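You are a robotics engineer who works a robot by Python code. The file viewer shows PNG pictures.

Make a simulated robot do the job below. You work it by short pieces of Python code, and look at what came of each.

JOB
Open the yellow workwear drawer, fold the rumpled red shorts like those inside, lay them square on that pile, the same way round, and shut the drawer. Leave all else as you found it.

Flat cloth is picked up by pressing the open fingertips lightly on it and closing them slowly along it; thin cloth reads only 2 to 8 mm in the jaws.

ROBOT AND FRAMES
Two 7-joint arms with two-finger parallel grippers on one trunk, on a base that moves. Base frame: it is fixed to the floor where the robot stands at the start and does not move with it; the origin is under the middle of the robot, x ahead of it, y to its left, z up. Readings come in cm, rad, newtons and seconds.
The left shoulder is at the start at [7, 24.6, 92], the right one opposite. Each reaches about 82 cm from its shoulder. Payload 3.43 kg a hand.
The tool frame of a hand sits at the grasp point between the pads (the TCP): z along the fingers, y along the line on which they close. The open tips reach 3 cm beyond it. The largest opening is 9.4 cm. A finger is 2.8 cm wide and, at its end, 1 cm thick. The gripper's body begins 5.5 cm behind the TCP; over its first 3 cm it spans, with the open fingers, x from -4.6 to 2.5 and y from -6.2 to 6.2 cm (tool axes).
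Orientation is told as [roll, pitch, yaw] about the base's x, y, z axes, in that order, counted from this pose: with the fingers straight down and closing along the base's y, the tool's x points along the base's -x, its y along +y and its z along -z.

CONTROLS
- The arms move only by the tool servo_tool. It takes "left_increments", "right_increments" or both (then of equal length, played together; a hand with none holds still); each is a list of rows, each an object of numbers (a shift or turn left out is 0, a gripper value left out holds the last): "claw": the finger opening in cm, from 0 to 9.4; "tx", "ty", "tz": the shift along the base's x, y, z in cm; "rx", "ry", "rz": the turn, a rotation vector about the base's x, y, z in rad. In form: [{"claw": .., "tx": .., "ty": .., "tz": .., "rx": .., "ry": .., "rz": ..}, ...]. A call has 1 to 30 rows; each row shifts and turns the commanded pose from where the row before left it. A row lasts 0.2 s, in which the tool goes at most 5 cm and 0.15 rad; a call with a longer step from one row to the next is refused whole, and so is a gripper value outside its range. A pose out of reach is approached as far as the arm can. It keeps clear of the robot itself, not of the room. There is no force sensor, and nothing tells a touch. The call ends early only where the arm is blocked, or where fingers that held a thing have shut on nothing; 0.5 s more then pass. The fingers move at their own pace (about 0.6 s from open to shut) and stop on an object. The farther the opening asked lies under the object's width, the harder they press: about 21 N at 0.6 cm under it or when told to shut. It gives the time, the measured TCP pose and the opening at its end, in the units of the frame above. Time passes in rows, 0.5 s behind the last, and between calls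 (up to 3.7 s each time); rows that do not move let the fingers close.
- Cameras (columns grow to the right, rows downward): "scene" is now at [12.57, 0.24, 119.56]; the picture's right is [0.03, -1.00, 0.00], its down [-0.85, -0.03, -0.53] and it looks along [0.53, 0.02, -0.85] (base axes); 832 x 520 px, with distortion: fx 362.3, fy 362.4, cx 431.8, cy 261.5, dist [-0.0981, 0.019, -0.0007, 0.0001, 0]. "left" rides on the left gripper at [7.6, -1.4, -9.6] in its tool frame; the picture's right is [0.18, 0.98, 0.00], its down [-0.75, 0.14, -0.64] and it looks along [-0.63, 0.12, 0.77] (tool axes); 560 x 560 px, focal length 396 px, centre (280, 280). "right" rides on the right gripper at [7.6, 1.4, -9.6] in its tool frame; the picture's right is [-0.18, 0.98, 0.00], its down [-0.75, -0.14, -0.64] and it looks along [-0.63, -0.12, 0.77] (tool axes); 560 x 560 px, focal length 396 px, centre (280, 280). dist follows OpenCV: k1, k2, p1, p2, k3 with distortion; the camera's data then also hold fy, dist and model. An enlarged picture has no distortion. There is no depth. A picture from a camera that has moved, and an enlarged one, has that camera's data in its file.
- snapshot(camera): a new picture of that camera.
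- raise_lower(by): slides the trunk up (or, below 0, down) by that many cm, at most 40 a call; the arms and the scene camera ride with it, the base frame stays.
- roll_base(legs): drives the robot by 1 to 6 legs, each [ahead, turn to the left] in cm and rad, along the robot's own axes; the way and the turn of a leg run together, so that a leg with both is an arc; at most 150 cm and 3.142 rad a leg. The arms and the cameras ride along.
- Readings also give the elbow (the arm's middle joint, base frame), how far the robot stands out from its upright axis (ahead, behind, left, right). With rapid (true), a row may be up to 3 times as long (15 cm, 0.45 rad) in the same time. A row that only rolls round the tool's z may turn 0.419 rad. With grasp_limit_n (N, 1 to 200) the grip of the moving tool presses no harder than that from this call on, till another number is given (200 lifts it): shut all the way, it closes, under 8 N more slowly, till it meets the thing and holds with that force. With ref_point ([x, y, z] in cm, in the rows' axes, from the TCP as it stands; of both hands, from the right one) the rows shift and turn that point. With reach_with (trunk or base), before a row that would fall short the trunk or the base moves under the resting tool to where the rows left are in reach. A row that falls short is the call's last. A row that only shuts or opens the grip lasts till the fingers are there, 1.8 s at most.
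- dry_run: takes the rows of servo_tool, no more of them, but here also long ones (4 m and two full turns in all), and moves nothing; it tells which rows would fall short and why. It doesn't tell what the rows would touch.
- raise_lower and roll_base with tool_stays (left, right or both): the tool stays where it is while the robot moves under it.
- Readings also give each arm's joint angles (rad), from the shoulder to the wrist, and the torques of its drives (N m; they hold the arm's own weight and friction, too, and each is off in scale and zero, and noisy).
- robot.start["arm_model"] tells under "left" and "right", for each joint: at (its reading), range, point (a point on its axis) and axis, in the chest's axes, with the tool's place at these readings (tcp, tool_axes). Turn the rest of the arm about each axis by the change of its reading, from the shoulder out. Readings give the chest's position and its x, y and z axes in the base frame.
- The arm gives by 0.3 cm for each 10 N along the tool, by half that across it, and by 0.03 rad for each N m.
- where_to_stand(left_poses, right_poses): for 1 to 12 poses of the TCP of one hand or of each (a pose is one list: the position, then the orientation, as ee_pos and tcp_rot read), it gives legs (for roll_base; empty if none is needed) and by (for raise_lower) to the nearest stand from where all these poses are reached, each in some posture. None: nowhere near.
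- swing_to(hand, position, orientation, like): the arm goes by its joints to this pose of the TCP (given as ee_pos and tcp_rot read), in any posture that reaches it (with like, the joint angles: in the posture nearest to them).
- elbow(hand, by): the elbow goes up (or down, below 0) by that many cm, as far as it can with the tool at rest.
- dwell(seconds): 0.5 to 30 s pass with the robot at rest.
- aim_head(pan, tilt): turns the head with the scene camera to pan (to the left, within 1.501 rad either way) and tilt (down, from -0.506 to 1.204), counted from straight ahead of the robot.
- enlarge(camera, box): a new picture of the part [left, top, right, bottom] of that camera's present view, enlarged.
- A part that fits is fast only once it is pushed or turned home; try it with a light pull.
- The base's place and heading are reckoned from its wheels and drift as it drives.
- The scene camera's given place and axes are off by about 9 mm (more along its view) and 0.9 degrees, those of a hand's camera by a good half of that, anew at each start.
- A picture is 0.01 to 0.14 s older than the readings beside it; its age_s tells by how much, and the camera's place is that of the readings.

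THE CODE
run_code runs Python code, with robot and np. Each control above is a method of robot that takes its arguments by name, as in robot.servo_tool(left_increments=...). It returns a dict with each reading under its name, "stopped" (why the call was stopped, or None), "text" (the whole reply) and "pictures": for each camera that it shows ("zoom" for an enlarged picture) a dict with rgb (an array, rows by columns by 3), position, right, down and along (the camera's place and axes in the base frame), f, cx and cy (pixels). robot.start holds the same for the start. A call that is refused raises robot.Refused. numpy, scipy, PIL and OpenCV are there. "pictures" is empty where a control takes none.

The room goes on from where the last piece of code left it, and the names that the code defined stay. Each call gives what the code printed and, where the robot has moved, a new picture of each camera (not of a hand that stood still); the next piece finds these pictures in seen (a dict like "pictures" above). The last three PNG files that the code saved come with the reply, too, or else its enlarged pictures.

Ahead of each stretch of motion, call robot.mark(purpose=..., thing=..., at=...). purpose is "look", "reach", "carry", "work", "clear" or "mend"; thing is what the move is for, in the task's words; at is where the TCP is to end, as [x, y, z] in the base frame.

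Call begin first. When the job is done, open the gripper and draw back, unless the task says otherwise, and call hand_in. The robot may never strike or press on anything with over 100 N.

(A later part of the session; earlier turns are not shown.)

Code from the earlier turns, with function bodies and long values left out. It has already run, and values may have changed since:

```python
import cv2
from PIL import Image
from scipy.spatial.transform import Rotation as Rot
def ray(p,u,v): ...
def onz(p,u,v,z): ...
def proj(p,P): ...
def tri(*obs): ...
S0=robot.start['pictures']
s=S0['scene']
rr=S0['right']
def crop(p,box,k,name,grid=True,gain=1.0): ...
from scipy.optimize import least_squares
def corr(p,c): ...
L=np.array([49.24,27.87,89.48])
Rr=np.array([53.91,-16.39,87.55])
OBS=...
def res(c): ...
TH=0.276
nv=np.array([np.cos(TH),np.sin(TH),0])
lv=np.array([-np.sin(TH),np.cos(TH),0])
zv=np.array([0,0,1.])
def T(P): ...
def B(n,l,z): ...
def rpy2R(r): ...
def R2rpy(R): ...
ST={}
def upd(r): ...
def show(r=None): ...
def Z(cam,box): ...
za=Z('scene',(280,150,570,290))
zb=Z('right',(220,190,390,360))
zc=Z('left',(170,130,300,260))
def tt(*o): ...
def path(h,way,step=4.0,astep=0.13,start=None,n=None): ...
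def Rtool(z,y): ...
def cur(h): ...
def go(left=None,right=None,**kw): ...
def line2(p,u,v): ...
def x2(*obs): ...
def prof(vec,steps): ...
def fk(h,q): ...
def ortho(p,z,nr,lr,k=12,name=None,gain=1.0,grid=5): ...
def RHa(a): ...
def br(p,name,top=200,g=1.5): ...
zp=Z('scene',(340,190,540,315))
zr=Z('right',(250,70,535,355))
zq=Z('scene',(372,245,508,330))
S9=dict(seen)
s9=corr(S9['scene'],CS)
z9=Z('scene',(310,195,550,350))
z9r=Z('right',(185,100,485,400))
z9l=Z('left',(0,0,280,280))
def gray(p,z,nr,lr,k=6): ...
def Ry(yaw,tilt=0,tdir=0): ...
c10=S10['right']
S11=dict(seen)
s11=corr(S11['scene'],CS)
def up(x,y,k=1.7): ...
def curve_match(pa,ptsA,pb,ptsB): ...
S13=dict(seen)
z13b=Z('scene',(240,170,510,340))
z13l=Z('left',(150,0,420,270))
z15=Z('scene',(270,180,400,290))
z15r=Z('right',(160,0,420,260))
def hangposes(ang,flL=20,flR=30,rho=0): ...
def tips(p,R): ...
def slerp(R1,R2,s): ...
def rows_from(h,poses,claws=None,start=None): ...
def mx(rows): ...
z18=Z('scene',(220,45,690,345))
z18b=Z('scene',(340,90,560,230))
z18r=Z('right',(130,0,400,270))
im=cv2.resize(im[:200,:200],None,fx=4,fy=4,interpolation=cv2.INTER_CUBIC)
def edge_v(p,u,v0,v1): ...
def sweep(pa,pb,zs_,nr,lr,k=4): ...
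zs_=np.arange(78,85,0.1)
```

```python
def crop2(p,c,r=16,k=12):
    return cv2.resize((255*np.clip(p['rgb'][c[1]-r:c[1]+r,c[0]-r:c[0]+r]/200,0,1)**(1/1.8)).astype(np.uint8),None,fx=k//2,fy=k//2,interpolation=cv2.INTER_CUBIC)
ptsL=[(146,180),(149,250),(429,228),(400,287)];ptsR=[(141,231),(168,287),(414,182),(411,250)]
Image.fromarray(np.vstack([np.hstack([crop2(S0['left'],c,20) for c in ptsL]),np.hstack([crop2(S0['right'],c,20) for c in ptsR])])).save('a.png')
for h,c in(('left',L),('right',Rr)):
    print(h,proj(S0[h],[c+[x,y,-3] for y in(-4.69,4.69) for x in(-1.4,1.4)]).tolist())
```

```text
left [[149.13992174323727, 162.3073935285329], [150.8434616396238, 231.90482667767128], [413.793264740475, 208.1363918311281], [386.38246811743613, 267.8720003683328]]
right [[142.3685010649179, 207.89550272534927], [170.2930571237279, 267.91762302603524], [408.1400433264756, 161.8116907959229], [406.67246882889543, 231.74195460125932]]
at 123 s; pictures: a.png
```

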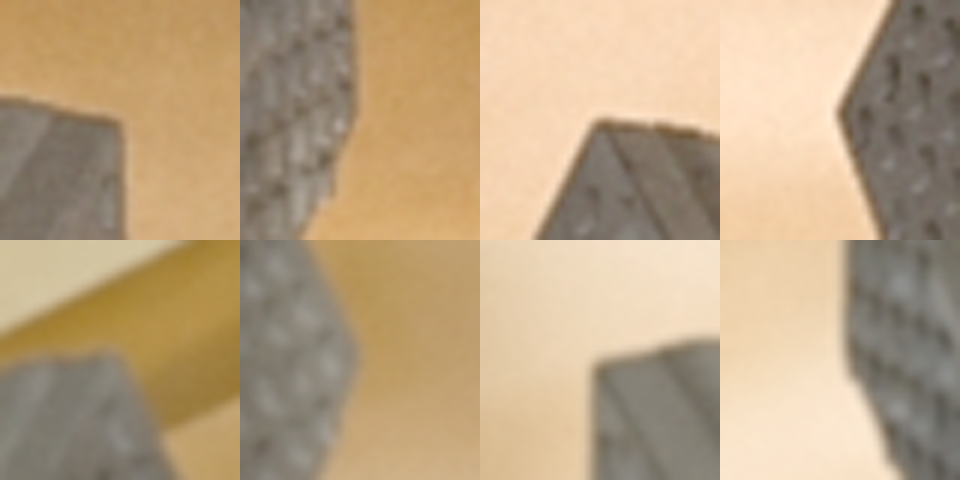

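```python
HL=[(146,180),(148.3,249),(428.5,228),(399.3,286)];HR=[(140,229.5),(167.5,286),(413,182.3),(411.5,251)]
OB2=[]
for p,P,uv,k in OBS:
    c=L if P[1]>0 else Rr;d=P-c;OB2.append(('s',p,c,np.sign(d[0]),np.sign(d[1]),uv,k))
for h,c,HH in(('left',L,HL),('right',Rr,HR)):
    for (y,x),uv in zip([(y,x) for y in(-1,1) for x in(-1,1)],HH): OB2.append((h,S0[h],c,x,y,uv,1))
MATCH=[[('s',za,633,216),('right',zb,339,205)],[('s',za,126,310),('left',zc,217,240)],[('s',za,118,407),('left',zc,415,97)],[('s',za,634,303),('right',zb,255,90)],
[('s',za,794,110),('right',zb,21,502)],[('s',zq,82,417),('right',zr,450,25)],[('s',zq,738,187),('right',zr,29,287)],[('s',zp,101,246),('right',zr,535,300)],
[('s',z15,423,349),('right',z15r,205,336)],[('s',z15,465,285),('right',z15r,309,310)],[('s',z13b,385,97),('left',z13l,140,272)],[('s',z9,722,243),('right',z9r,33,320)],
[('s',s,626.3,156.2),('right',rr,68.5,274)],[('s',s,542.5,206.5),('right',rr,288.5,66)],[('s',z9,194,150),('left',z9l,150,362)]]
def unpack(x): return {'s':x[:6],'left':x[6:12],'right':x[12:18]},x[18],x[19],x[20]
def res2(x):
    C,tz,hw,op=unpack(x);o=[]
    for cam,p,c,sx,sy,uv,k in OB2:
        o.append((proj(corr(p,C[cam]),c+[sx*hw,sy*op,-tz])[0]-uv)/k)
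    for m in MATCH:
        ps=[(corr(p,C[cam]),u,v) for cam,p,u,v in m];X,_=tri(*ps)
        for p,u,v in ps: o.append((proj(p,X)[0]-[u,v])/p['f']*380/1.0)
    o+=[C['s'][:3]/0.6,C['s'][3:]/0.01,C['left'][:3]/0.3,C['left'][3:]/0.006,C['right'][:3]/0.3,C['right'][3:]/0.006,[(hw-1.4)/0.1,(op-4.69)/0.1]]
    return np.concatenate(o)
f=least_squares(res2,np.r_[np.zeros(18),2.2,1.4,4.69],loss='soft_l1')
CAL,TZ,hw,op=unpack(f.x)
for k,v in CAL.items(): print(k,v[:3],np.degrees(v[3:]))
print(TZ,hw,op,np.abs(f.fun).max(),np.sqrt((f.fun**2).mean()))
def C_(p,cam): return corr(p,CAL['s' if cam=='scene' else cam])
zs_=np.arange(80,86,0.1)
sA,sB=C_(S9['scene'],'scene'),C_(S11['scene'],'scene')
print(sweep(C_(S9['left'],'left'),C_(S11['left'],'left'),zs_,(60,122),(75,125)),sweep(C_(S9['right'],'right'),C_(c10,'right'),zs_,(50,122),(10,90)),sweep(sA,sB,zs_,(50,122),(0,120)))
print(sweep(sA,C_(S9['left'],'left'),zs_,(50,122),(0,120)),sweep(sA,C_(S9['right'],'right'),zs_,(50,122),(0,120)),sweep(sB,C_(S11['right'],'right'),zs_,(50,122),(0,120)),sweep(sB,C_(S13['left'],'left'),zs_,(50,122),(0,120)))
```

```text
s [-0.29  0.65  1.3 ] [ 0.44 -0.06 -1.38]
left [-0.25 -0.46  0.3 ] [0.01 0.14 0.02]
right [ 0.05 -0.34 -0.22] [ 0.43 -0.31  0.12]
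2.5664632927010547 1.3656156930235954 4.796296994316892 2.4132442229154756 0.5918481876556924
(82.3, 0.97, 20700) (82.3, 0.84, 2638) (82.3, 0.97, 87470)
(81.9, 0.96, 18121) (82.3, 0.93, 2490) (81.8, 0.9, 17961) (82.1, 0.97, 33376)
at 123 s; pictures: none, as the robot has not moved
```

```python
ZT=82.25;TZ=2.6
def tips(p,R): return p+R[:,2]*TZ
def seq_rows(h,poses,off=np.zeros(3),start=None):
    return rows_from(h,[(p+off,R) for p,R in poses],start=start)
def RLlay(ang,rho,fl): return hangposes(ang,fl,30,rho)[2]
def Rrlay(tl,tn): # right: fingers toward +l by tl, toward +n by tn; closing about along n
    z=B(np.tan(np.radians(tn)),np.tan(np.radians(tl)),-1);return Rtool(z,nv)
def lay_plan(nc,l0,l1,z0,z1,ang0=8):
    # returns key poses (tip positions)
    K=[]
    for s_ in np.linspace(0,1,5):
        ang=ang0*(1-s_);b=B(np.cos(np.radians(ang)),np.sin(np.radians(ang)),0)
        c=B(nc,l0+(l1-l0)*s_,z0+(z1-z0)*s_)
        Rl=RLlay(ang,55-12*s_,22);Rr_=Rrlay(55-25*s_,22)
        K.append(((c+b*15.1-Rl[:,2]*TZ,Rl),(c-b*15.9-Rr_[:,2]*TZ,Rr_)))
    return K
for dn,dz in((8,0),(8,-6),(10,-6)):
    K=lay_plan(76.5,44,94,129,85)
    off=-nv*dn-zv*dz
    ll_=path('left',[(k[0][0]+off,k[0][1],None) for k in K],n=[8,3,3,3,3]);rr_=path('right',[(k[1][0]+off,k[1][1],None) for k in K],n=[8,3,3,3,3])
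    print(dn,dz,robot.dry_run(left_increments=ll_,right_increments=rr_)['text'])
```

```text
8 0 right hand would fall short: row 9, 10, 11, 12, 13, 14, 15, 16, 17, 18, 19, 20 (row 9: joint 4, 7 at its end (1 is at the shoulder); short by 2.0 cm and 0.017 rad; the last pose is in reach with the trunk moved by -10.0 cm; with reach_with the robot looks for a place from which the rows are in reach)
8 -6 right hand would fall short: row 10, 11, 12, 13, 14, 15, 16, 17, 18, 19, 20 (row 10: joint 4, 7 at its end (1 is at the shoulder); short by 2.0 cm and 0.017 rad; the last pose is in reach with the trunk moved by -5.0 cm; with reach_with the robot looks for a place from which the rows are in reach)
10 -6 right hand would fall short: row 10, 11, 12, 13, 14, 15, 16, 17, 18, 19, 20 (row 10: joint 4, 7 at its end (1 is at the shoulder); short by 3.9 cm and 0.017 rad; no clear posture reaches the last pose from here; it does with the base -10.0 cm ahead and 0.0 to the left; it does with the tool turned by [-0.07, 0.209, 0.14] rad about the base axes; with reach_with the robot looks for a place from which the rows are in reach)
at 124 s; pictures: scene
```

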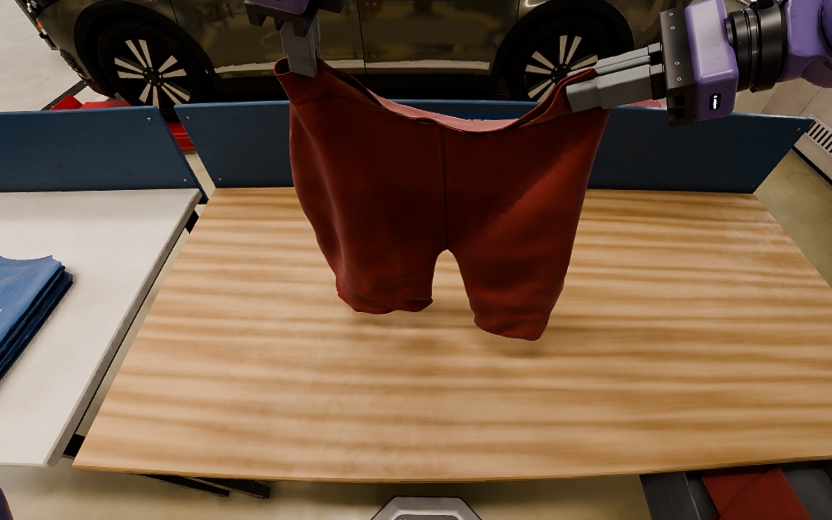

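```python
def emu(pose,newbase,dz=0):
    """pose wanted (base frame) as seen from a robot at newbase=(n,l,heading deg rel. table) -> equivalent pose for the present stand"""
    p,R=pose;bx,by,bh=ST['robot x, y, heading']
    o=B(newbase[0],newbase[1],0);Q=Rot.from_rotvec(zv*(bh-(TH+np.radians(newbase[2])))).as_matrix()
    return Q@(p-o)+[bx,by,-dz],Q@R
for hd,l0,l1 in((-20,38,88),(-27,36,86),(-35,34,84)):
    K=lay_plan(76.5,l0,l1,129,85)
    nb=(24.7,64.2,hd)
    ll_=path('left',[(*emu(k[0],nb),None) for k in K],n=[8,3,3,3,3]);rr_=path('right',[(*emu(k[1],nb),None) for k in K],n=[8,3,3,3,3])
    print(hd,robot.dry_run(left_increments=ll_,right_increments=rr_)['text'])
```

```text
-20 right hand would fall short: row 17, 20 (row 17: the arm would meet the robot's body; short by 2.7 cm and 0.017 rad; no clear posture reaches the last pose from here; it does with the base -10.0 cm ahead and 0.0 to the left and the trunk moved by -15.0; it does with the tool turned by [0.227, 0.105, 0.07] rad about the base axes; with reach_with the robot looks for a place from which the rows are in reach)
-27 right hand would fall short: row 17, 20 (row 17: the arm would meet the robot's body; short by 2.8 cm and 0.017 rad; no clear posture reaches the last pose from here; it does with the tool turned by [0.436, 0.262, 0.157] rad about the base axes; with reach_with the robot looks for a place from which the rows are in reach)
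-35 right hand would fall short: row 17, 18, 19, 20 (row 17: the arm would meet the robot's body; short by 3.7 cm and 0.017 rad; no clear posture reaches the last pose from here; with reach_with the robot looks for a place from which the rows are in reach)
at 124 s; pictures: scene
```

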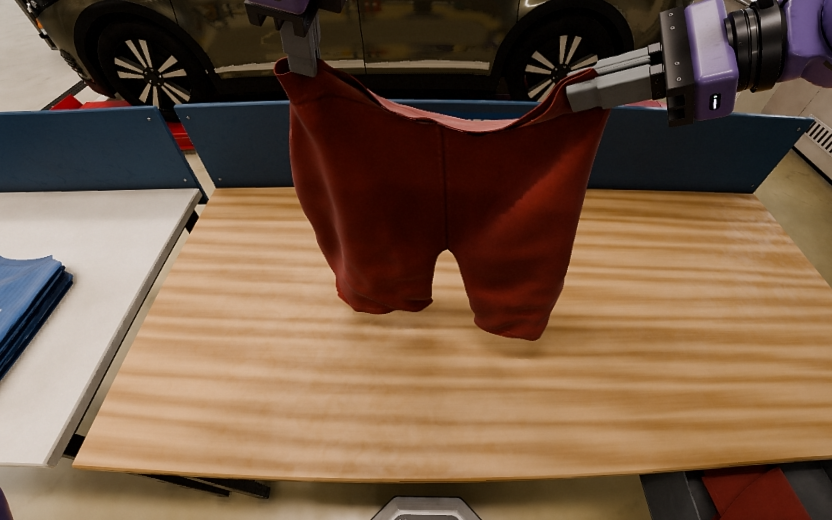

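```python
def lay_plan(nc,l0,l1,z0,z1,ang0=8,tn=10,tl1=35,fl=22):
    K=[]
    for s_ in np.linspace(0,1,5):
        ang=ang0*(1-s_);b=B(np.cos(np.radians(ang)),np.sin(np.radians(ang)),0)
        c=B(nc,l0+(l1-l0)*s_,z0+(z1-z0)*s_)
        Rl=RLlay(ang,55-12*s_,fl);Rr_=Rrlay(55+(tl1-55)*s_,tn)
        K.append(((c+b*15.1-Rl[:,2]*TZ,Rl),(c-b*15.9-Rr_[:,2]*TZ,Rr_)))
    return K
for hd,l0,l1 in((-12,38,88),(-20,36,86)):
  for dz in(0,-10):
    for tn in(0,12):
        K=lay_plan(77,l0,l1,129,85,tn=tn)
        nb=(24.7,64.2,hd)
        ll_=path('left',[(*emu(k[0],nb,dz),None) for k in K],n=[8,3,3,3,3]);rr_=path('right',[(*emu(k[1],nb,dz),None) for k in K],n=[8,3,3,3,3])
        print(hd,dz,tn,robot.dry_run(left_increments=ll_,right_increments=rr_)['text'][:330])
```

```text
-12 0 0 right hand would fall short: row 20 (row 20: the arm would meet the robot's body; short by 0.7 cm and 0.0 rad; another posture of the arm reaches the last pose; with reach_with the robot looks for a place from which the rows are in reach)
-12 0 12 right hand would fall short: row 18 (row 18: the arm would meet the robot's body; short by 0.9 cm and 0.0 rad; another posture of the arm reaches the last pose; with reach_with the robot looks for a place from which the rows are in reach)
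-12 -10 0 right hand would fall short: row 20 (row 20: the arm would meet the robot's body; short by 2.9 cm and 0.017 rad; another posture of the arm reaches the last pose; with reach_with the robot looks for a place from which the rows are in reach)
-12 -10 12 right hand would fall short: row 19, 20 (row 19: the arm would meet the robot's body; short by 5.4 cm and 0.035 rad; another posture of the arm reaches the last pose; with reach_with the robot looks for a place from which the rows are in reach)
-20 0 0 right hand would fall short: row 20 (row 20: the arm would meet the robot's body; short by 1.2 cm and 0.0 rad; the last pose is in reach with the trunk moved by -10.0 cm; with reach_with the robot looks for a place from which the rows are in reach)
-20 0 12 right hand would fall short: row 18, 20 (row 18: the arm would meet the robot's body; short by 1.5 cm and 0.0 rad; the last pose is in reach with the trunk moved by -5.0 cm; with reach_with the robot looks for a place from which the rows are in reach)
-20 -10 0 right hand would fall short: row 20 (row 20: the arm would meet the robot's body; short by 2.7 cm and 0.017 rad; another posture of the arm reaches the last pose; with reach_with the robot looks for a place from which the rows are in reach)
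-20 -10 12 right hand would fall short: row 19, 20 (row 19: the arm would meet the robot's body; short by 3.7 cm and 0.017 rad; another posture of the arm reaches the last pose; with reach_with the robot looks for a place from which the rows are in reach)
at 124 s; pictures: scene
```

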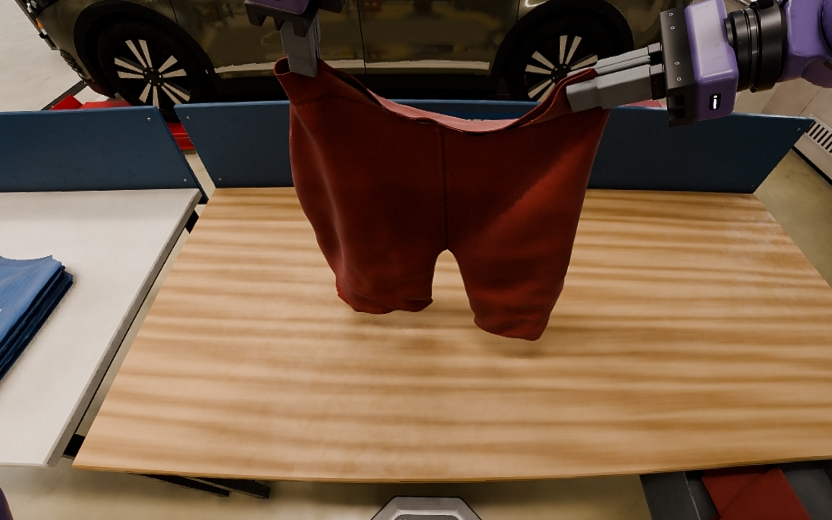

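```python
for hd,l0,l1,fl,tl1 in((-1.8,38,86,35,42),(-1.8,40,87,42,45),(-12,35,85,25,42),(-8,36,86,30,45)):
    for tn in(0,8):
        K=lay_plan(77,l0,l1,128,85,tn=tn,fl=fl,tl1=tl1)
        nb=(24.7,64.2,hd)
        ll_=path('left',[(*emu(k[0],nb),None) for k in K],n=[8,3,3,3,3]);rr_=path('right',[(*emu(k[1],nb),None) for k in K],n=[8,3,3,3,3])
        print(hd,fl,tn,robot.dry_run(left_increments=ll_,right_increments=rr_)['text'][:230])
```

```text
-1.8 35 0 every row is in reach
-1.8 35 8 right hand would fall short: row 20 (row 20: the arm would meet the robot's body; short by 0.7 cm and 0.0 rad; another posture of the arm reaches the last pose; with reach_with the robot looks for a place from which the rows are i
-1.8 42 0 every row is in reach
-1.8 42 8 every row is in reach
-12 25 0 every row is in reach
-12 25 8 right hand would fall short: row 20 (row 20: the arm would meet the robot's body; short by 2.8 cm and 0.017 rad; another posture of the arm reaches the last pose; with reach_with the robot looks for a place from which the rows are
-8 30 0 every row is in reach
-8 30 8 every row is in reach
at 124 s; pictures: scene
```

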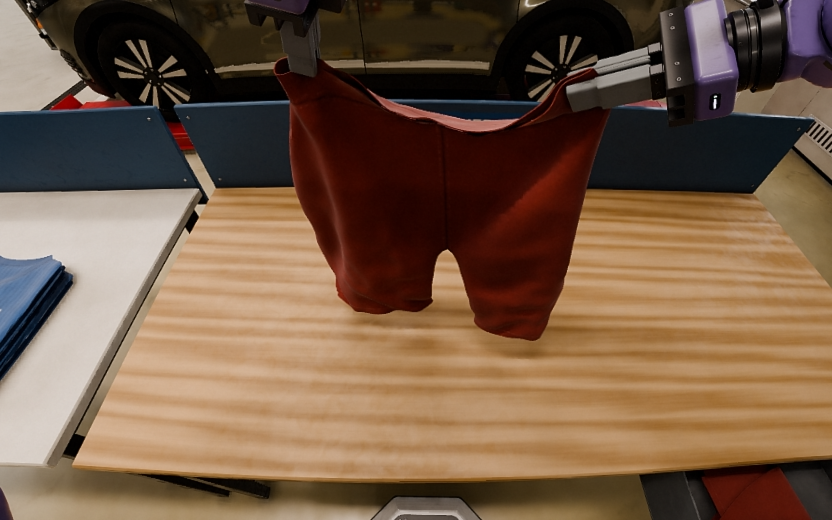

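```python
def lay_pose(s_,nc=77,l0=38,l1=86,z0=129,z1=85.5):
    ang=8*max(0,1-s_*2);b=B(np.cos(np.radians(ang)),np.sin(np.radians(ang)),0)
    c=B(nc,l0+(l1-l0)*s_,z0+(z1-z0)*s_)
    Rl=RLlay(ang,52-15*s_,35);Rr_=Rrlay(55-13*s_,0)
    return (c+b*15.1-Rl[:,2]*TZ+zv*0.7,Rl),(c-b*15.9-Rr_[:,2]*TZ,Rr_)
pL,RL_=cur('left');pR,RR_=cur('right');tL0,tR0=tips(pL,RL_),tips(pR,RR_)
(pl1,Rl1),(pr1,Rr1)=lay_pose(0,z0=132)
tL1,tR1=tips(pl1,Rl1),tips(pr1,Rr1)
def ease(s): return 0.5-0.5*np.cos(np.pi*s)
def pair_swing(tL0,tR0,RL0,RR0,tL1,tR1,RL1,RR1,N,mix=0.6):
    PL=[];PR=[];v0=tL0-tR0;v1=tL1-tR1
    for i in range(1,N+1):
        s_=mix*ease(i/N)+(1-mix)*i/N
        c=(tL0+tR0)/2*(1-s_)+(tL1+tR1)/2*s_
        v=v0*(1-s_)+v1*s_;v*=(np.linalg.norm(v0)*(1-s_)+np.linalg.norm(v1)*s_)/np.linalg.norm(v)
        Rl=slerp(RL0,RL1,s_);Rr_=slerp(RR0,RR1,s_)
        PL.append((c+v/2-Rl[:,2]*TZ,Rl));PR.append((c-v/2-Rr_[:,2]*TZ,Rr_))
    return PL,PR
PL,PR=pair_swing(tL0,tR0,RL_,RR_,tL1,tR1,Rl1,Rr1,18)
ll_=rows_from('left',PL);rr_=rows_from('right',PR);print(mx(ll_),mx(rr_),np.linalg.norm(tL0-tR0))
t=robot.dry_run(left_increments=ll_,right_increments=rr_)['text'];print(t)
if t.startswith('every'):
    robot.mark(purpose='work',thing='red shorts',at=list(PL[-1][0]))
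    r=go(left=ll_,right=rr_)
```

```text
(np.float64(0.087), np.float64(3.01)) (np.float64(0.03), np.float64(1.55)) 28.68610189332159
every row is in reach
t 128.2 stopped None base [6.24, 68.51, 0.245] chest [6.66, 68.35, 123.98]
left T [ 90.25  41.57 134.  ] rot [1.004, 0.36, -2.22] w 0.31 q [2.056, -0.248, 1.379, 0.677, -1.14, -0.869, -1.382] elb [ 56.91  77.63 136.19]
right T [ 61.42  33.6  133.38] rot [0.005, 0.967, -1.286] w 0.71 q [2.754, 1.503, 0.944, 1.866, 0.182, -1.937, 2.812] elb [ 33.37  10.3  127.4 ]
at 128 s; pictures: scene, right, left
```

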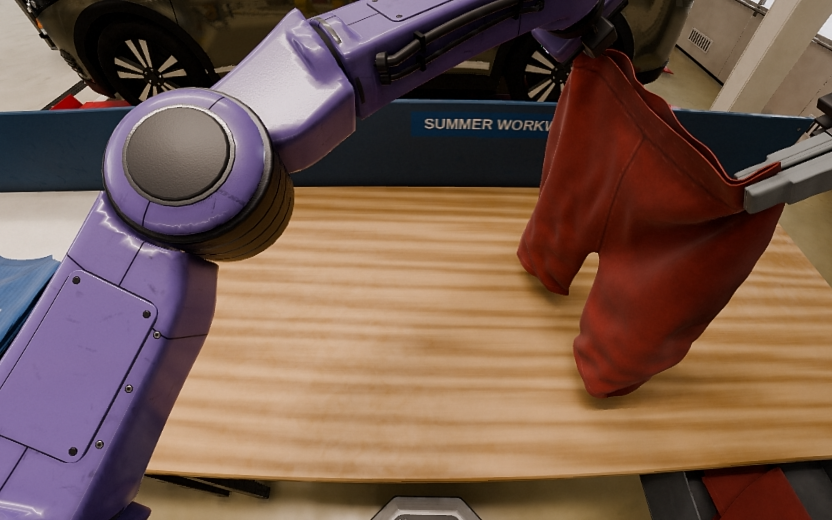

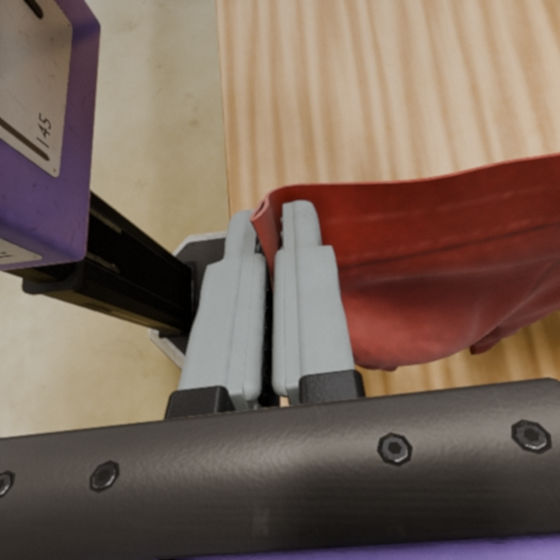

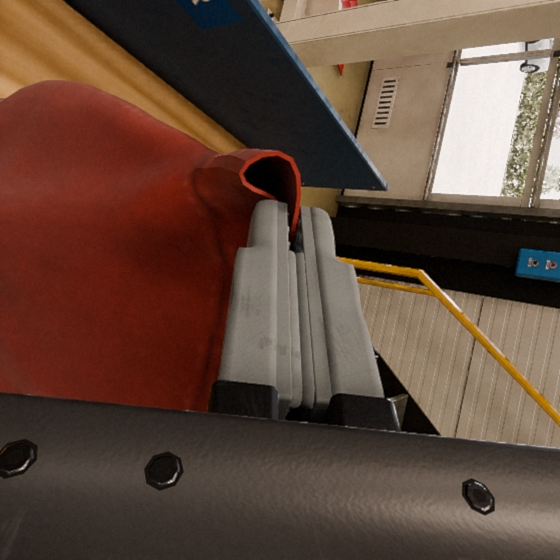

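```python
N=24;PL=[];PR=[]
for i in range(1,N+1):
    s_=0.4*ease(i/N)+0.6*i/N
    (pl,Rl),(pr,Rr_)=lay_pose(s_,z0=132,z1=85.5)
    dz=zv*2.5*np.sin(np.pi*s_**0.6)
    PL.append((pl+dz,Rl));PR.append((pr+dz,Rr_))
ll_=rows_from('left',PL);rr_=rows_from('right',PR);print(mx(ll_),mx(rr_))
t=robot.dry_run(left_increments=ll_,right_increments=rr_)['text'];print(t)
if t.startswith('every'):
    robot.mark(purpose='work',thing='red shorts',at=list(PL[-1][0]))
    r=go(left=ll_,right=rr_)
```

```text
(np.float64(0.02), np.float64(3.5)) (np.float64(0.014), np.float64(3.67))
every row is in reach
t 137.0 stopped None base [6.24, 68.51, 0.245] chest [6.61, 68.39, 124.0]
left T [90.52 87.28 87.96] rot [0.747, 0.478, -2.468] w 0.31 q [1.204, 0.894, 1.414, 1.318, -1.031, -0.326, -2.84] elb [ 52.43 108.42 116.2 ]
right T [61.03 84.27 87.51] rot [0.0, 0.728, -1.298] w 0.71 q [1.74, -0.311, 0.737, 1.52, -0.639, 0.019, 2.52] elb [ 58.44  48.93 126.4 ]
at 137 s; pictures: scene, right, left
```

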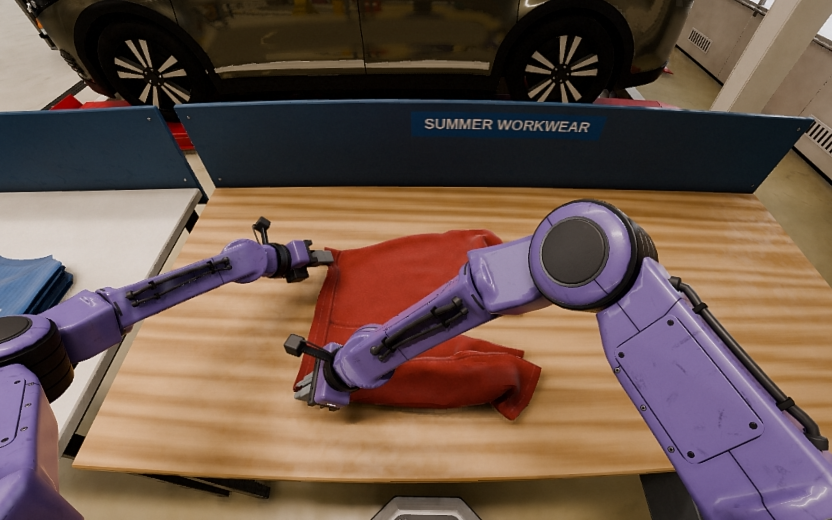

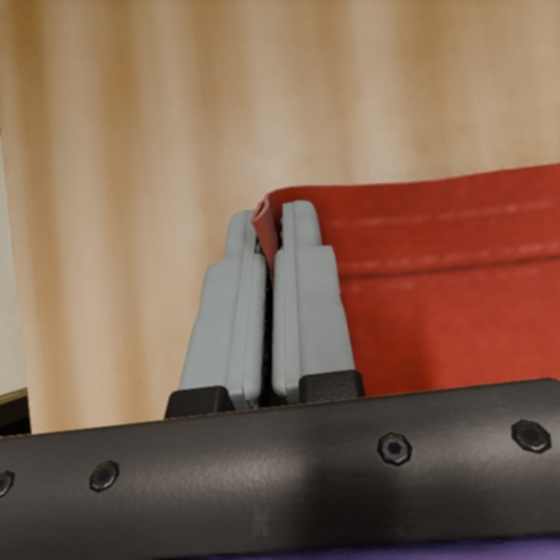

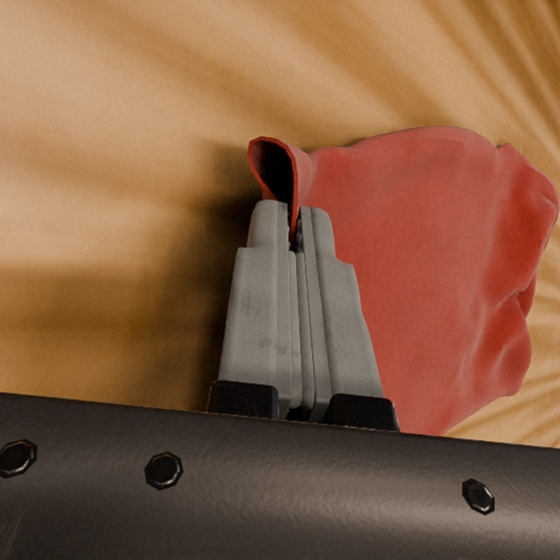

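```python
S19=dict(seen)
z19=Z('scene',(270,215,600,425));br(z19,'a.png',200,1.4)
ortho(C_(z19,'scene'),ZT+0.5,(45,112),(28,95),k=13,name='b.png',gain=1.2);
z19l=Z('left',(300,110,560,370));br(z19l,'c.png',200,1.2)
```

```text
at 137 s; pictures: a.png, b.png, c.png
```

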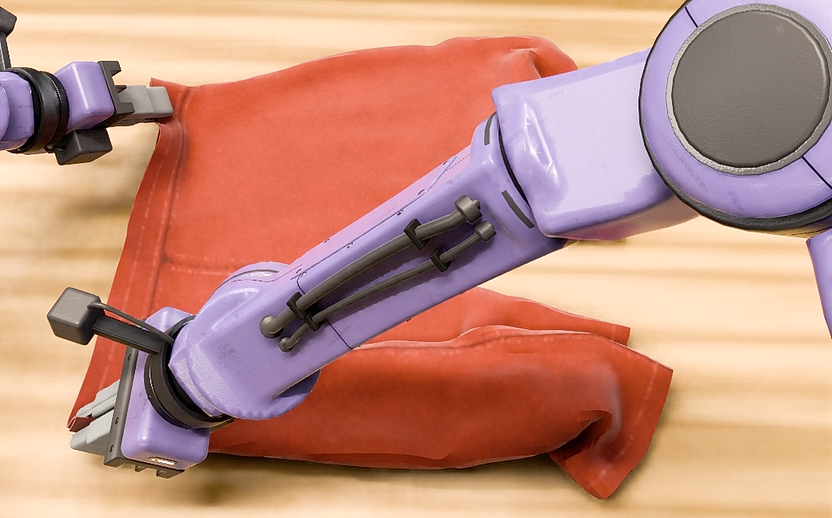

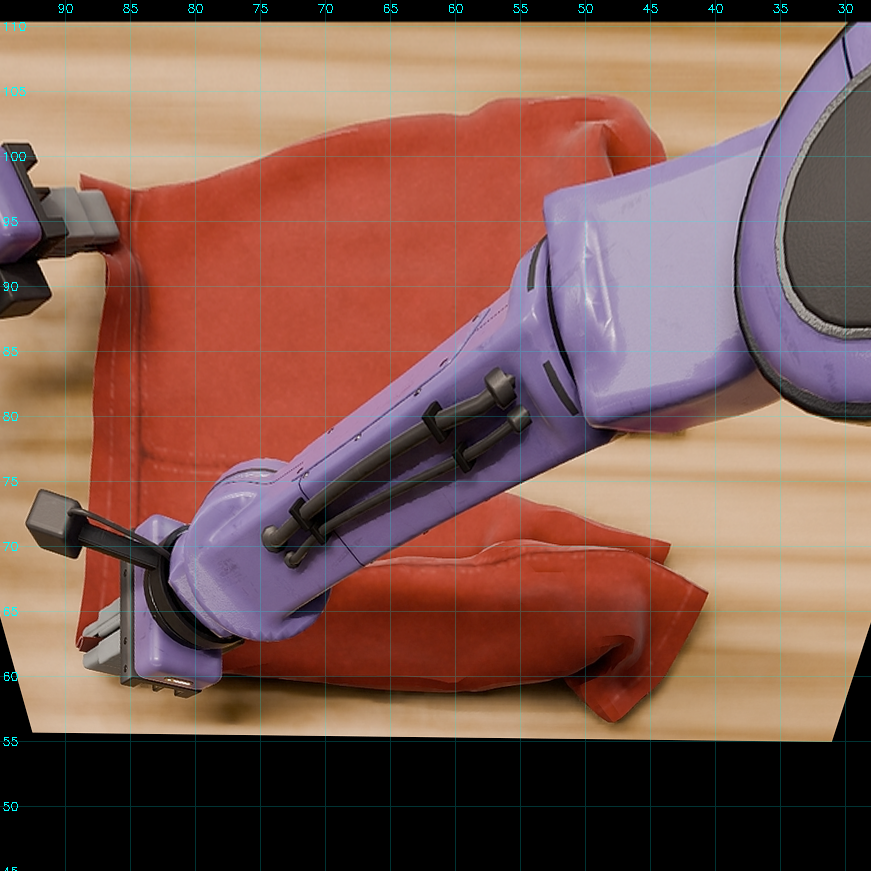

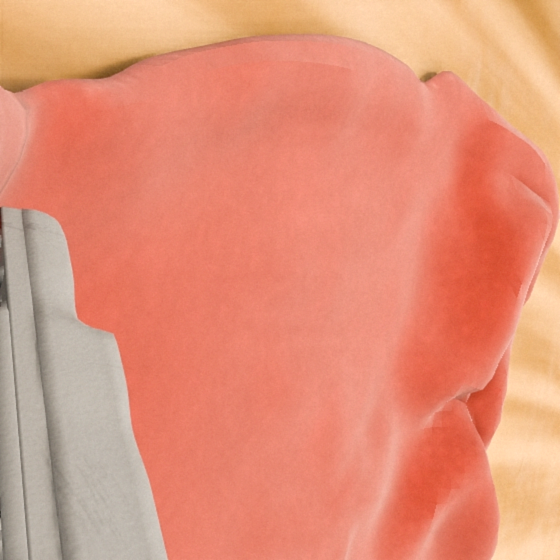

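```python
pL,RL_=cur('left');pR,RR_=cur('right')
ll_=path('left',[(pL-zv*0.8+nv*0.4,None,None),(pL-zv*0.8+nv*0.4,None,2.2),(pL-RL_[:,2]*4+lv*1.5-zv*0.5,None,None),(B(80,96,98),Ry(-135,15,-45),5),(B(70,92,102),Ry(-95),7)],n=[1,2,2,7,5])
rr_=path('right',[(pR-zv*1.3,None,None),(pR-zv*1.3,None,3.0),(pR-zv*0.8-nv*2.5-lv*2.0,None,None),(pR+zv*7-nv*2-lv*10,None,5),(B(64,38,97),Ry(-100),7)],n=[1,2,2,3,10])
print(mx(ll_),mx(rr_))
t=robot.dry_run(left_increments=ll_,right_increments=rr_)['text'];print(t)
if t.startswith('every'):
    robot.mark(purpose='clear',thing='red shorts',at=list(B(64,38,97)))
    r=go(left=ll_,right=rr_)
```

```text
(np.float64(0.149), np.float64(2.64)) (np.float64(0.075), np.float64(3.73))
Traceback (most recent call last):
  File "code73", line 5, in <module>
    t=robot.dry_run(left_increments=ll_,right_increments=rr_)['text'];print(t)
      ~~~~~~~~~~~~~^^^^^^^^^^^^^^^^^^^^^^^^^^^^^^^^^^^^^^^^^^
Refused: give rows for one hand, or as many for the one as for the other
at 137 s; pictures: none, as the robot has not moved
```

```python
def dry(left=None,right=None):
    a={}
    if left is not None and right is not None:
        n_=max(len(left),len(right));left=left+[{}]*(n_-len(left));right=right+[{}]*(n_-len(right))
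    if left is not None:a['left_increments']=left
    if right is not None:a['right_increments']=right
    t=robot.dry_run(**a)['text'];print([mx(v) for v in a.values()],t[:400]);return t.startswith('every')
if dry(ll_,rr_):
    robot.mark(purpose='clear',thing='red shorts',at=list(B(64,38,97)))
    r=go(left=ll_,right=rr_)
```

```text
[(np.float64(0.149), np.float64(2.64)), (np.float64(0.075), np.float64(3.73))] every row is in reach
t 142.2 stopped None base [6.24, 68.51, 0.245] chest [6.6, 68.39, 123.96]
left T [ 70.07  91.86 101.89] rot [-0.002, 0.004, -1.382] w 7.0 q [2.08, 1.183, 0.913, 2.054, -1.019, -1.585, -0.356] elb [ 46.07 113.85 128.8 ]
right T [64.01 37.95 97.  ] rot [-0.003, -0.003, -1.473] w 7.0 q [2.534, 0.281, 0.106, 2.196, -0.593, -0.524, 2.45] elb [ 49.15  30.77 145.2 ]
at 142 s; pictures: scene, right, left
```

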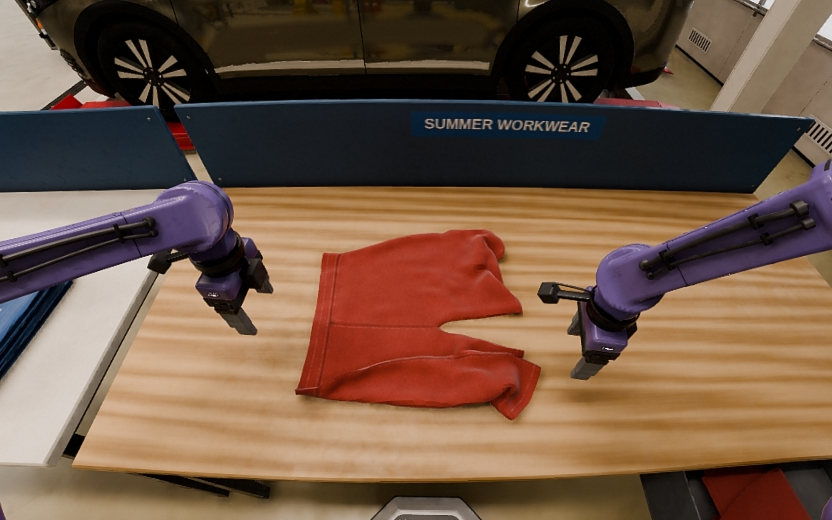

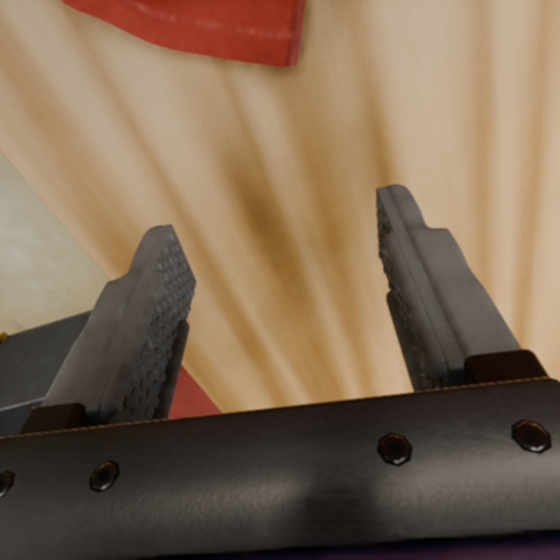

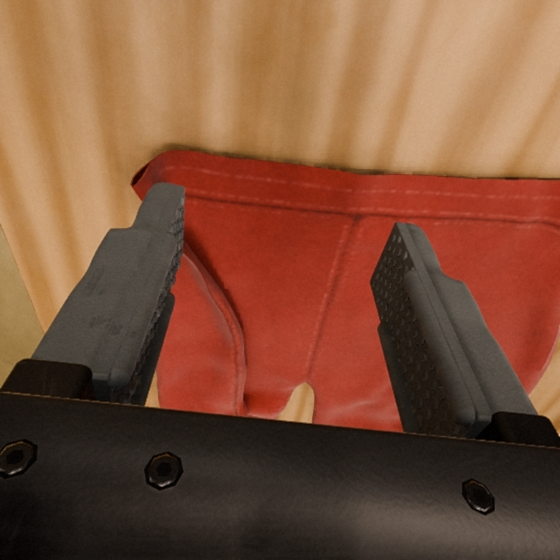

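```python
S20=dict(seen)
z20=Z('scene',(270,215,600,425));br(z20,'a.png',200,1.4)
ortho(C_(z20,'scene'),ZT+0.5,(45,112),(28,95),k=14,name='b.png',gain=1.2);
z20b=Z('scene',(430,220,560,320));br(z20b,'c.png',200,1.4)
```

```text
at 142 s; pictures: a.png, b.png, c.png
```

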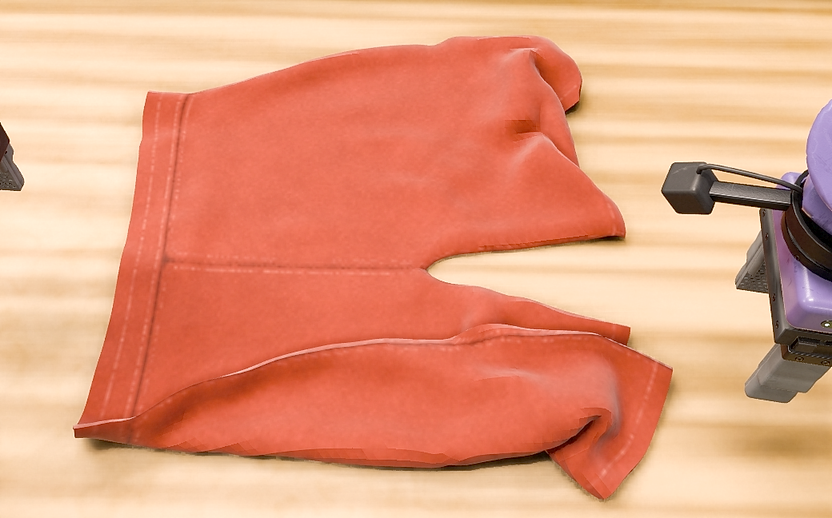

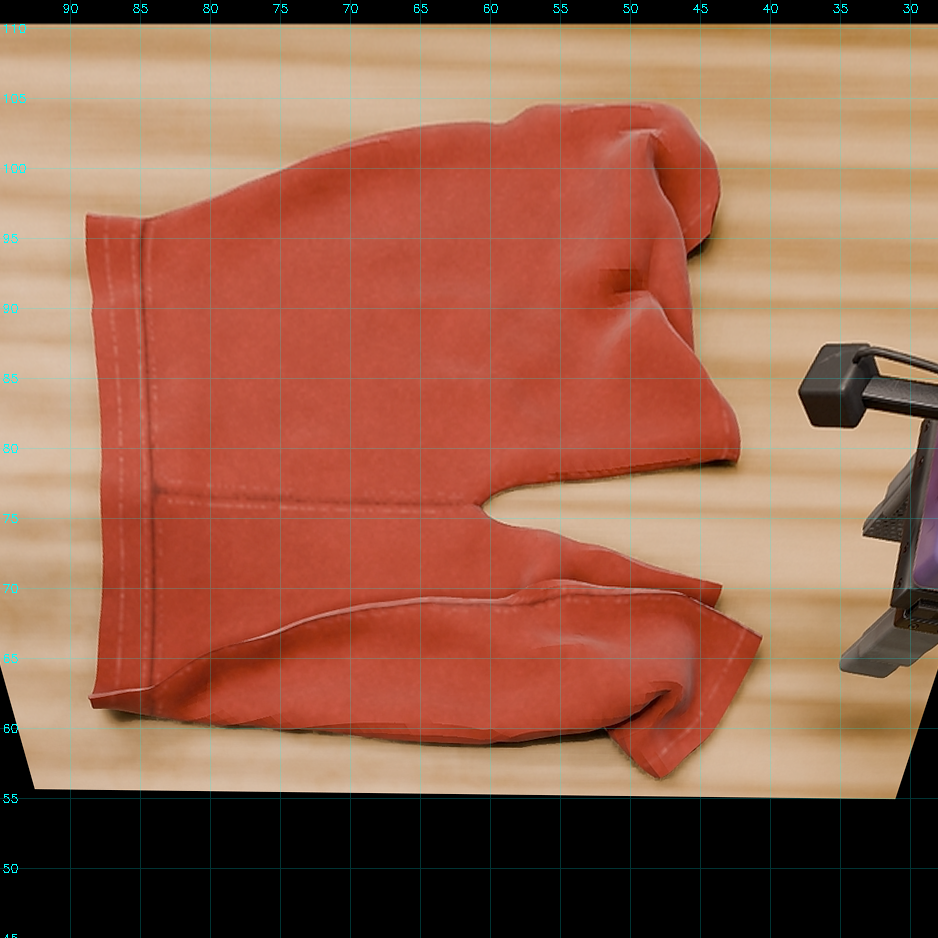

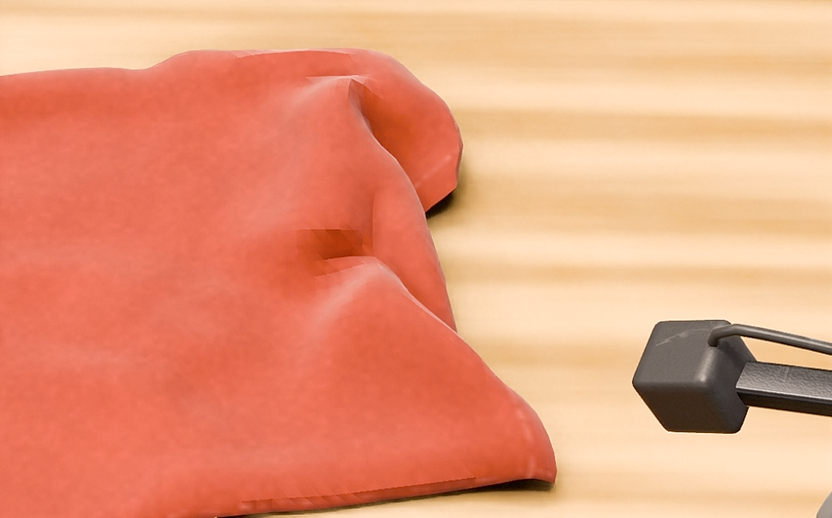

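```python
z20c=C_(z20,'scene');l20=C_(S20['left'],'left');r20=C_(S20['right'],'right')
curve_match(l20,[(190,256),(215,285),(235,325),(243,365),(245,400)],z20c,[(135,416),(180,388),(225,375),(280,356),(350,343),(420,340),(460,342),(490,325),(600,335)])
print('hem corner',tt((z20c,672,369),(r20,297,66)),'waist corner',tt((z20c,74,428),(l20,131,187)),'T',tt((z20c,165,258),(l20,358,217)),'crotch',tt((z20c,427,268),(l20,303,381)))
```

```text
[190 256] [175. 391.] [63.91 80.44 85.6 ] 0.02
[215 285] [228. 374.] [65.69 76.73 84.57] 0.04
[235 325] [298. 353.] [67.58 71.32 84.11] 0.01
[243 365] [379. 342.] [68.61 64.75 83.75] 0.02
[245 400] [466. 338.] [69.07 57.5  83.31] 0.02
hem corner (array([66.14, 41.01, 83.64]), [0.1, 0.1]) waist corner (array([60.62, 86.96, 87.22]), [0.02, 0.02]) T (array([77.06, 83.84, 83.04]), [0.07, 0.07]) crotch (array([75.97, 60.59, 82.43]), [0.17, 0.17])
at 142 s; pictures: none, as the robot has not moved
```

```python
GL=B(65.3,76.3,83.35+TZ);RLp=Ry(-68)
GR=B(66.4,42.7,ZT+TZ+0.15);RRp=Ry(-115)
ll_=path('left',[(GL+zv*5,RLp,5),(GL+zv*1.5,None,None),(GL,None,None)],n=[7,2,2])
rr_=path('right',[(GR+zv*5,RRp,5),(GR+zv*1.5,None,None),(GR,None,None)],n=[7,2,2])
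if dry(ll_,rr_):
    robot.mark(purpose='reach',thing='turned-over side seam of the red shorts',at=list(GR))
    r=go(left=ll_,right=rr_)
print(T(GL),T(GR),ST['right_joint torques'])
```

```text
[(np.float64(0.067), np.float64(2.8)), (np.float64(0.037), np.float64(1.75))] every row is in reach
t 144.8 stopped None base [6.24, 68.51, 0.245] chest [6.5, 68.39, 123.84]
left T [65.29 76.32 85.99] rot [0.002, 0.0, -0.911] w 5.0 q [1.702, 0.607, 0.85, 1.976, -1.445, -1.1, 0.531] elb [ 58.35 102.17 125.2 ]
right T [66.42 42.78 85.29] rot [-0.003, 0.0, -1.728] w 5.0 q [2.114, 0.003, 0.138, 1.927, -0.48, -0.262, 2.639] elb [ 57.47  38.5  136.3 ]
[65.3  76.3  85.95] [66.4 42.7 85. ] [9.74, 0.82, 1.59, -2.09, -0.02, -0.01, -0.04]
at 145 s; pictures: scene, right, left
```

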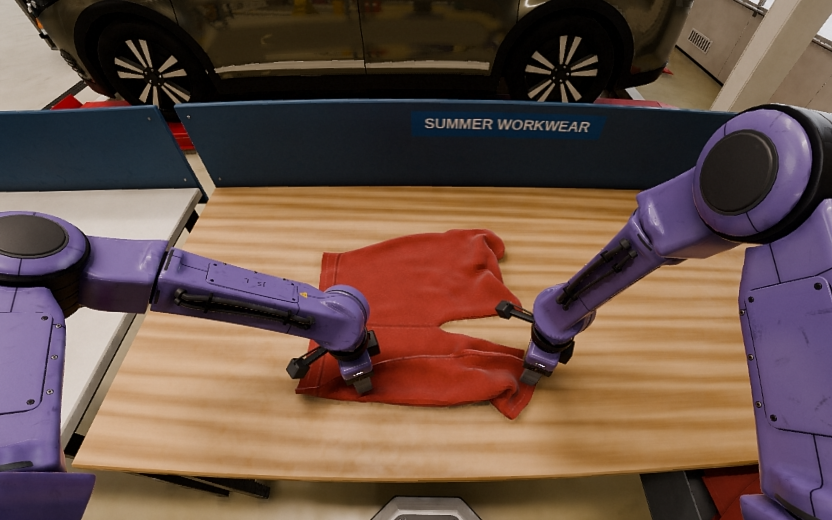

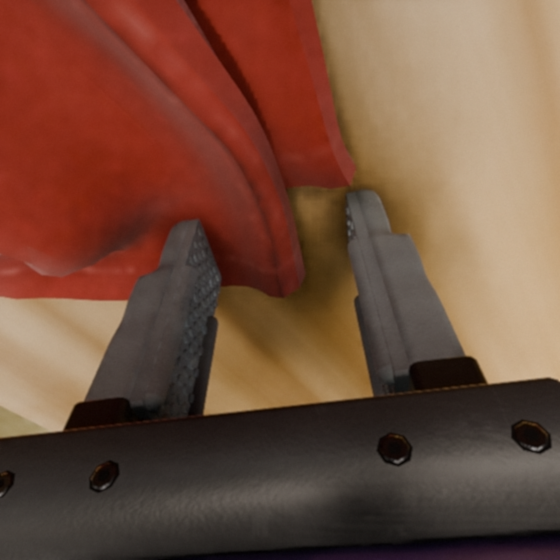

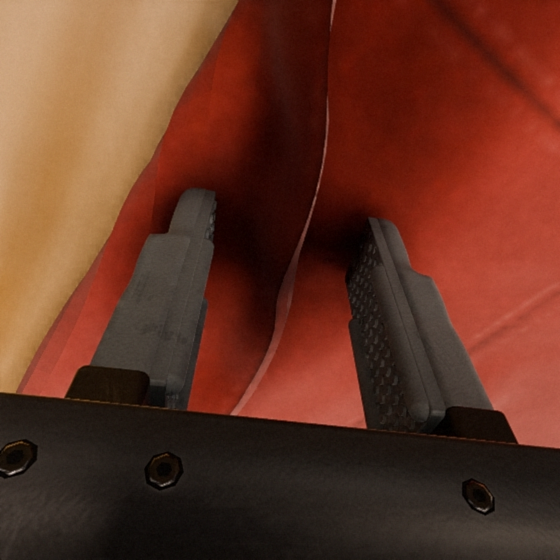

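```python
sh=-RRp[:,0]*0.4
ll_=[{'claw':c} for c in(4.2,3.2,2.2,1.3,0)]
rr_=[dict(tx=float(sh[0]),ty=float(sh[1]),tz=0.1,claw=4.2)]+[{'claw':c} for c in(3.2,2.2,1.3,0)]
r=go(left=ll_,right=rr_)
```

```text
t 151.5 stopped None base [6.24, 68.51, 0.245] chest [6.53, 68.39, 123.83]
left T [65.25 76.34 86.01] rot [0.003, -0.002, -0.911] w 0.31 q [1.703, 0.609, 0.85, 1.981, -1.45, -1.096, 0.532] elb [ 58.38 102.26 125.2 ]
right T [66.27 42.46 85.31] rot [0.003, 0.004, -1.724] w 0.37 q [2.121, 0.0, 0.127, 1.943, -0.487, -0.239, 2.628] elb [ 57.4   38.62 136.4 ]
at 152 s; pictures: scene, right, left
```

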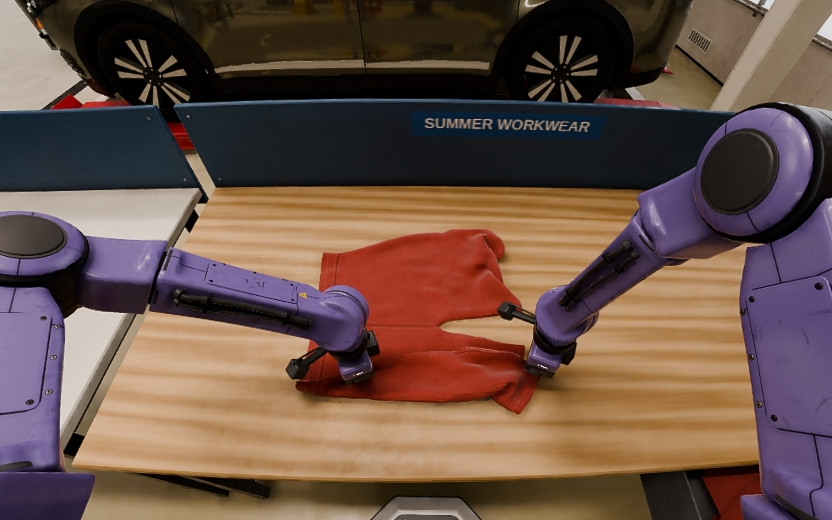

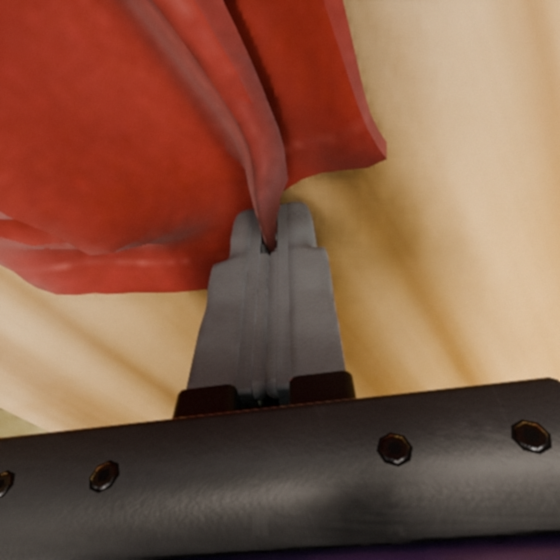

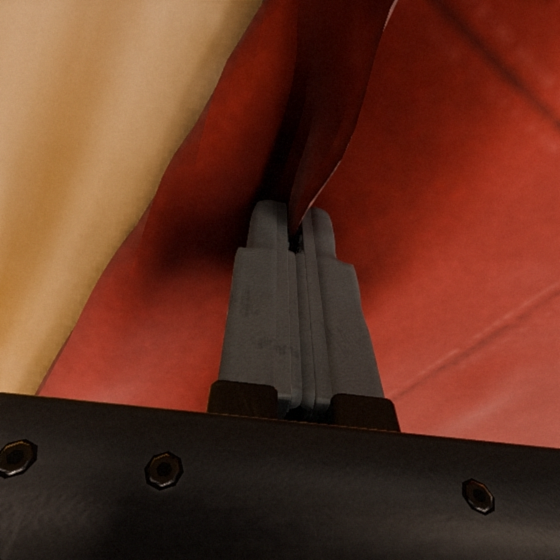

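```python
def arc(p0,R0_,p1,R1_,h,N,mix=0.5):
    P=[]
    for i in range(1,N+1):
        s_=i/N;u=mix*ease(s_)+(1-mix)*s_;u2=0.7*ease(s_)+0.3*s_
        P.append((p0+(p1-p0)*u2+zv*h*np.sin(np.pi*u),slerp(R0_,R1_,u)))
    return P
pL,RL_=cur('left');pR,RR_=cur('right')
for tb in(0,8,15):
    R1l=Ry(-105,12,0);R1r=Ry(-92,tb,180)
    ll_=rows_from('left',arc(pL,RL_,B(55.4,76.3,83.3)-R1l[:,2]*TZ,R1l,3.0,12))
    rr_=rows_from('right',arc(pR,RR_,B(49.8,41.8,83.3)-R1r[:,2]*TZ,R1r,7,12))
    if dry(ll_,rr_):
        robot.mark(purpose='work',thing='turned-over side of the red shorts',at=list(B(49.8,41.8,86)))
        r=go(left=ll_,right=rr_);break
```

```text
[(np.float64(0.072), np.float64(1.23)), (np.float64(0.042), np.float64(2.22))] every row is in reach
t 154.4 stopped None base [6.24, 68.51, 0.245] chest [6.6, 68.4, 123.9]
left T [54.9  76.32 85.87] rot [0.201, 0.051, -1.553] w 0.34 q [1.686, 0.6, 0.714, 2.374, -2.014, -1.246, 0.571] elb [ 58.38 102.26 124.5 ]
right T [49.75 41.76 85.66] rot [-0.004, 0.0, -1.333] w 0.34 q [2.183, -0.337, 0.065, 2.454, -0.536, 0.382, 2.213] elb [ 55.48  48.   137.2 ]
at 154 s; pictures: scene, right, left
```

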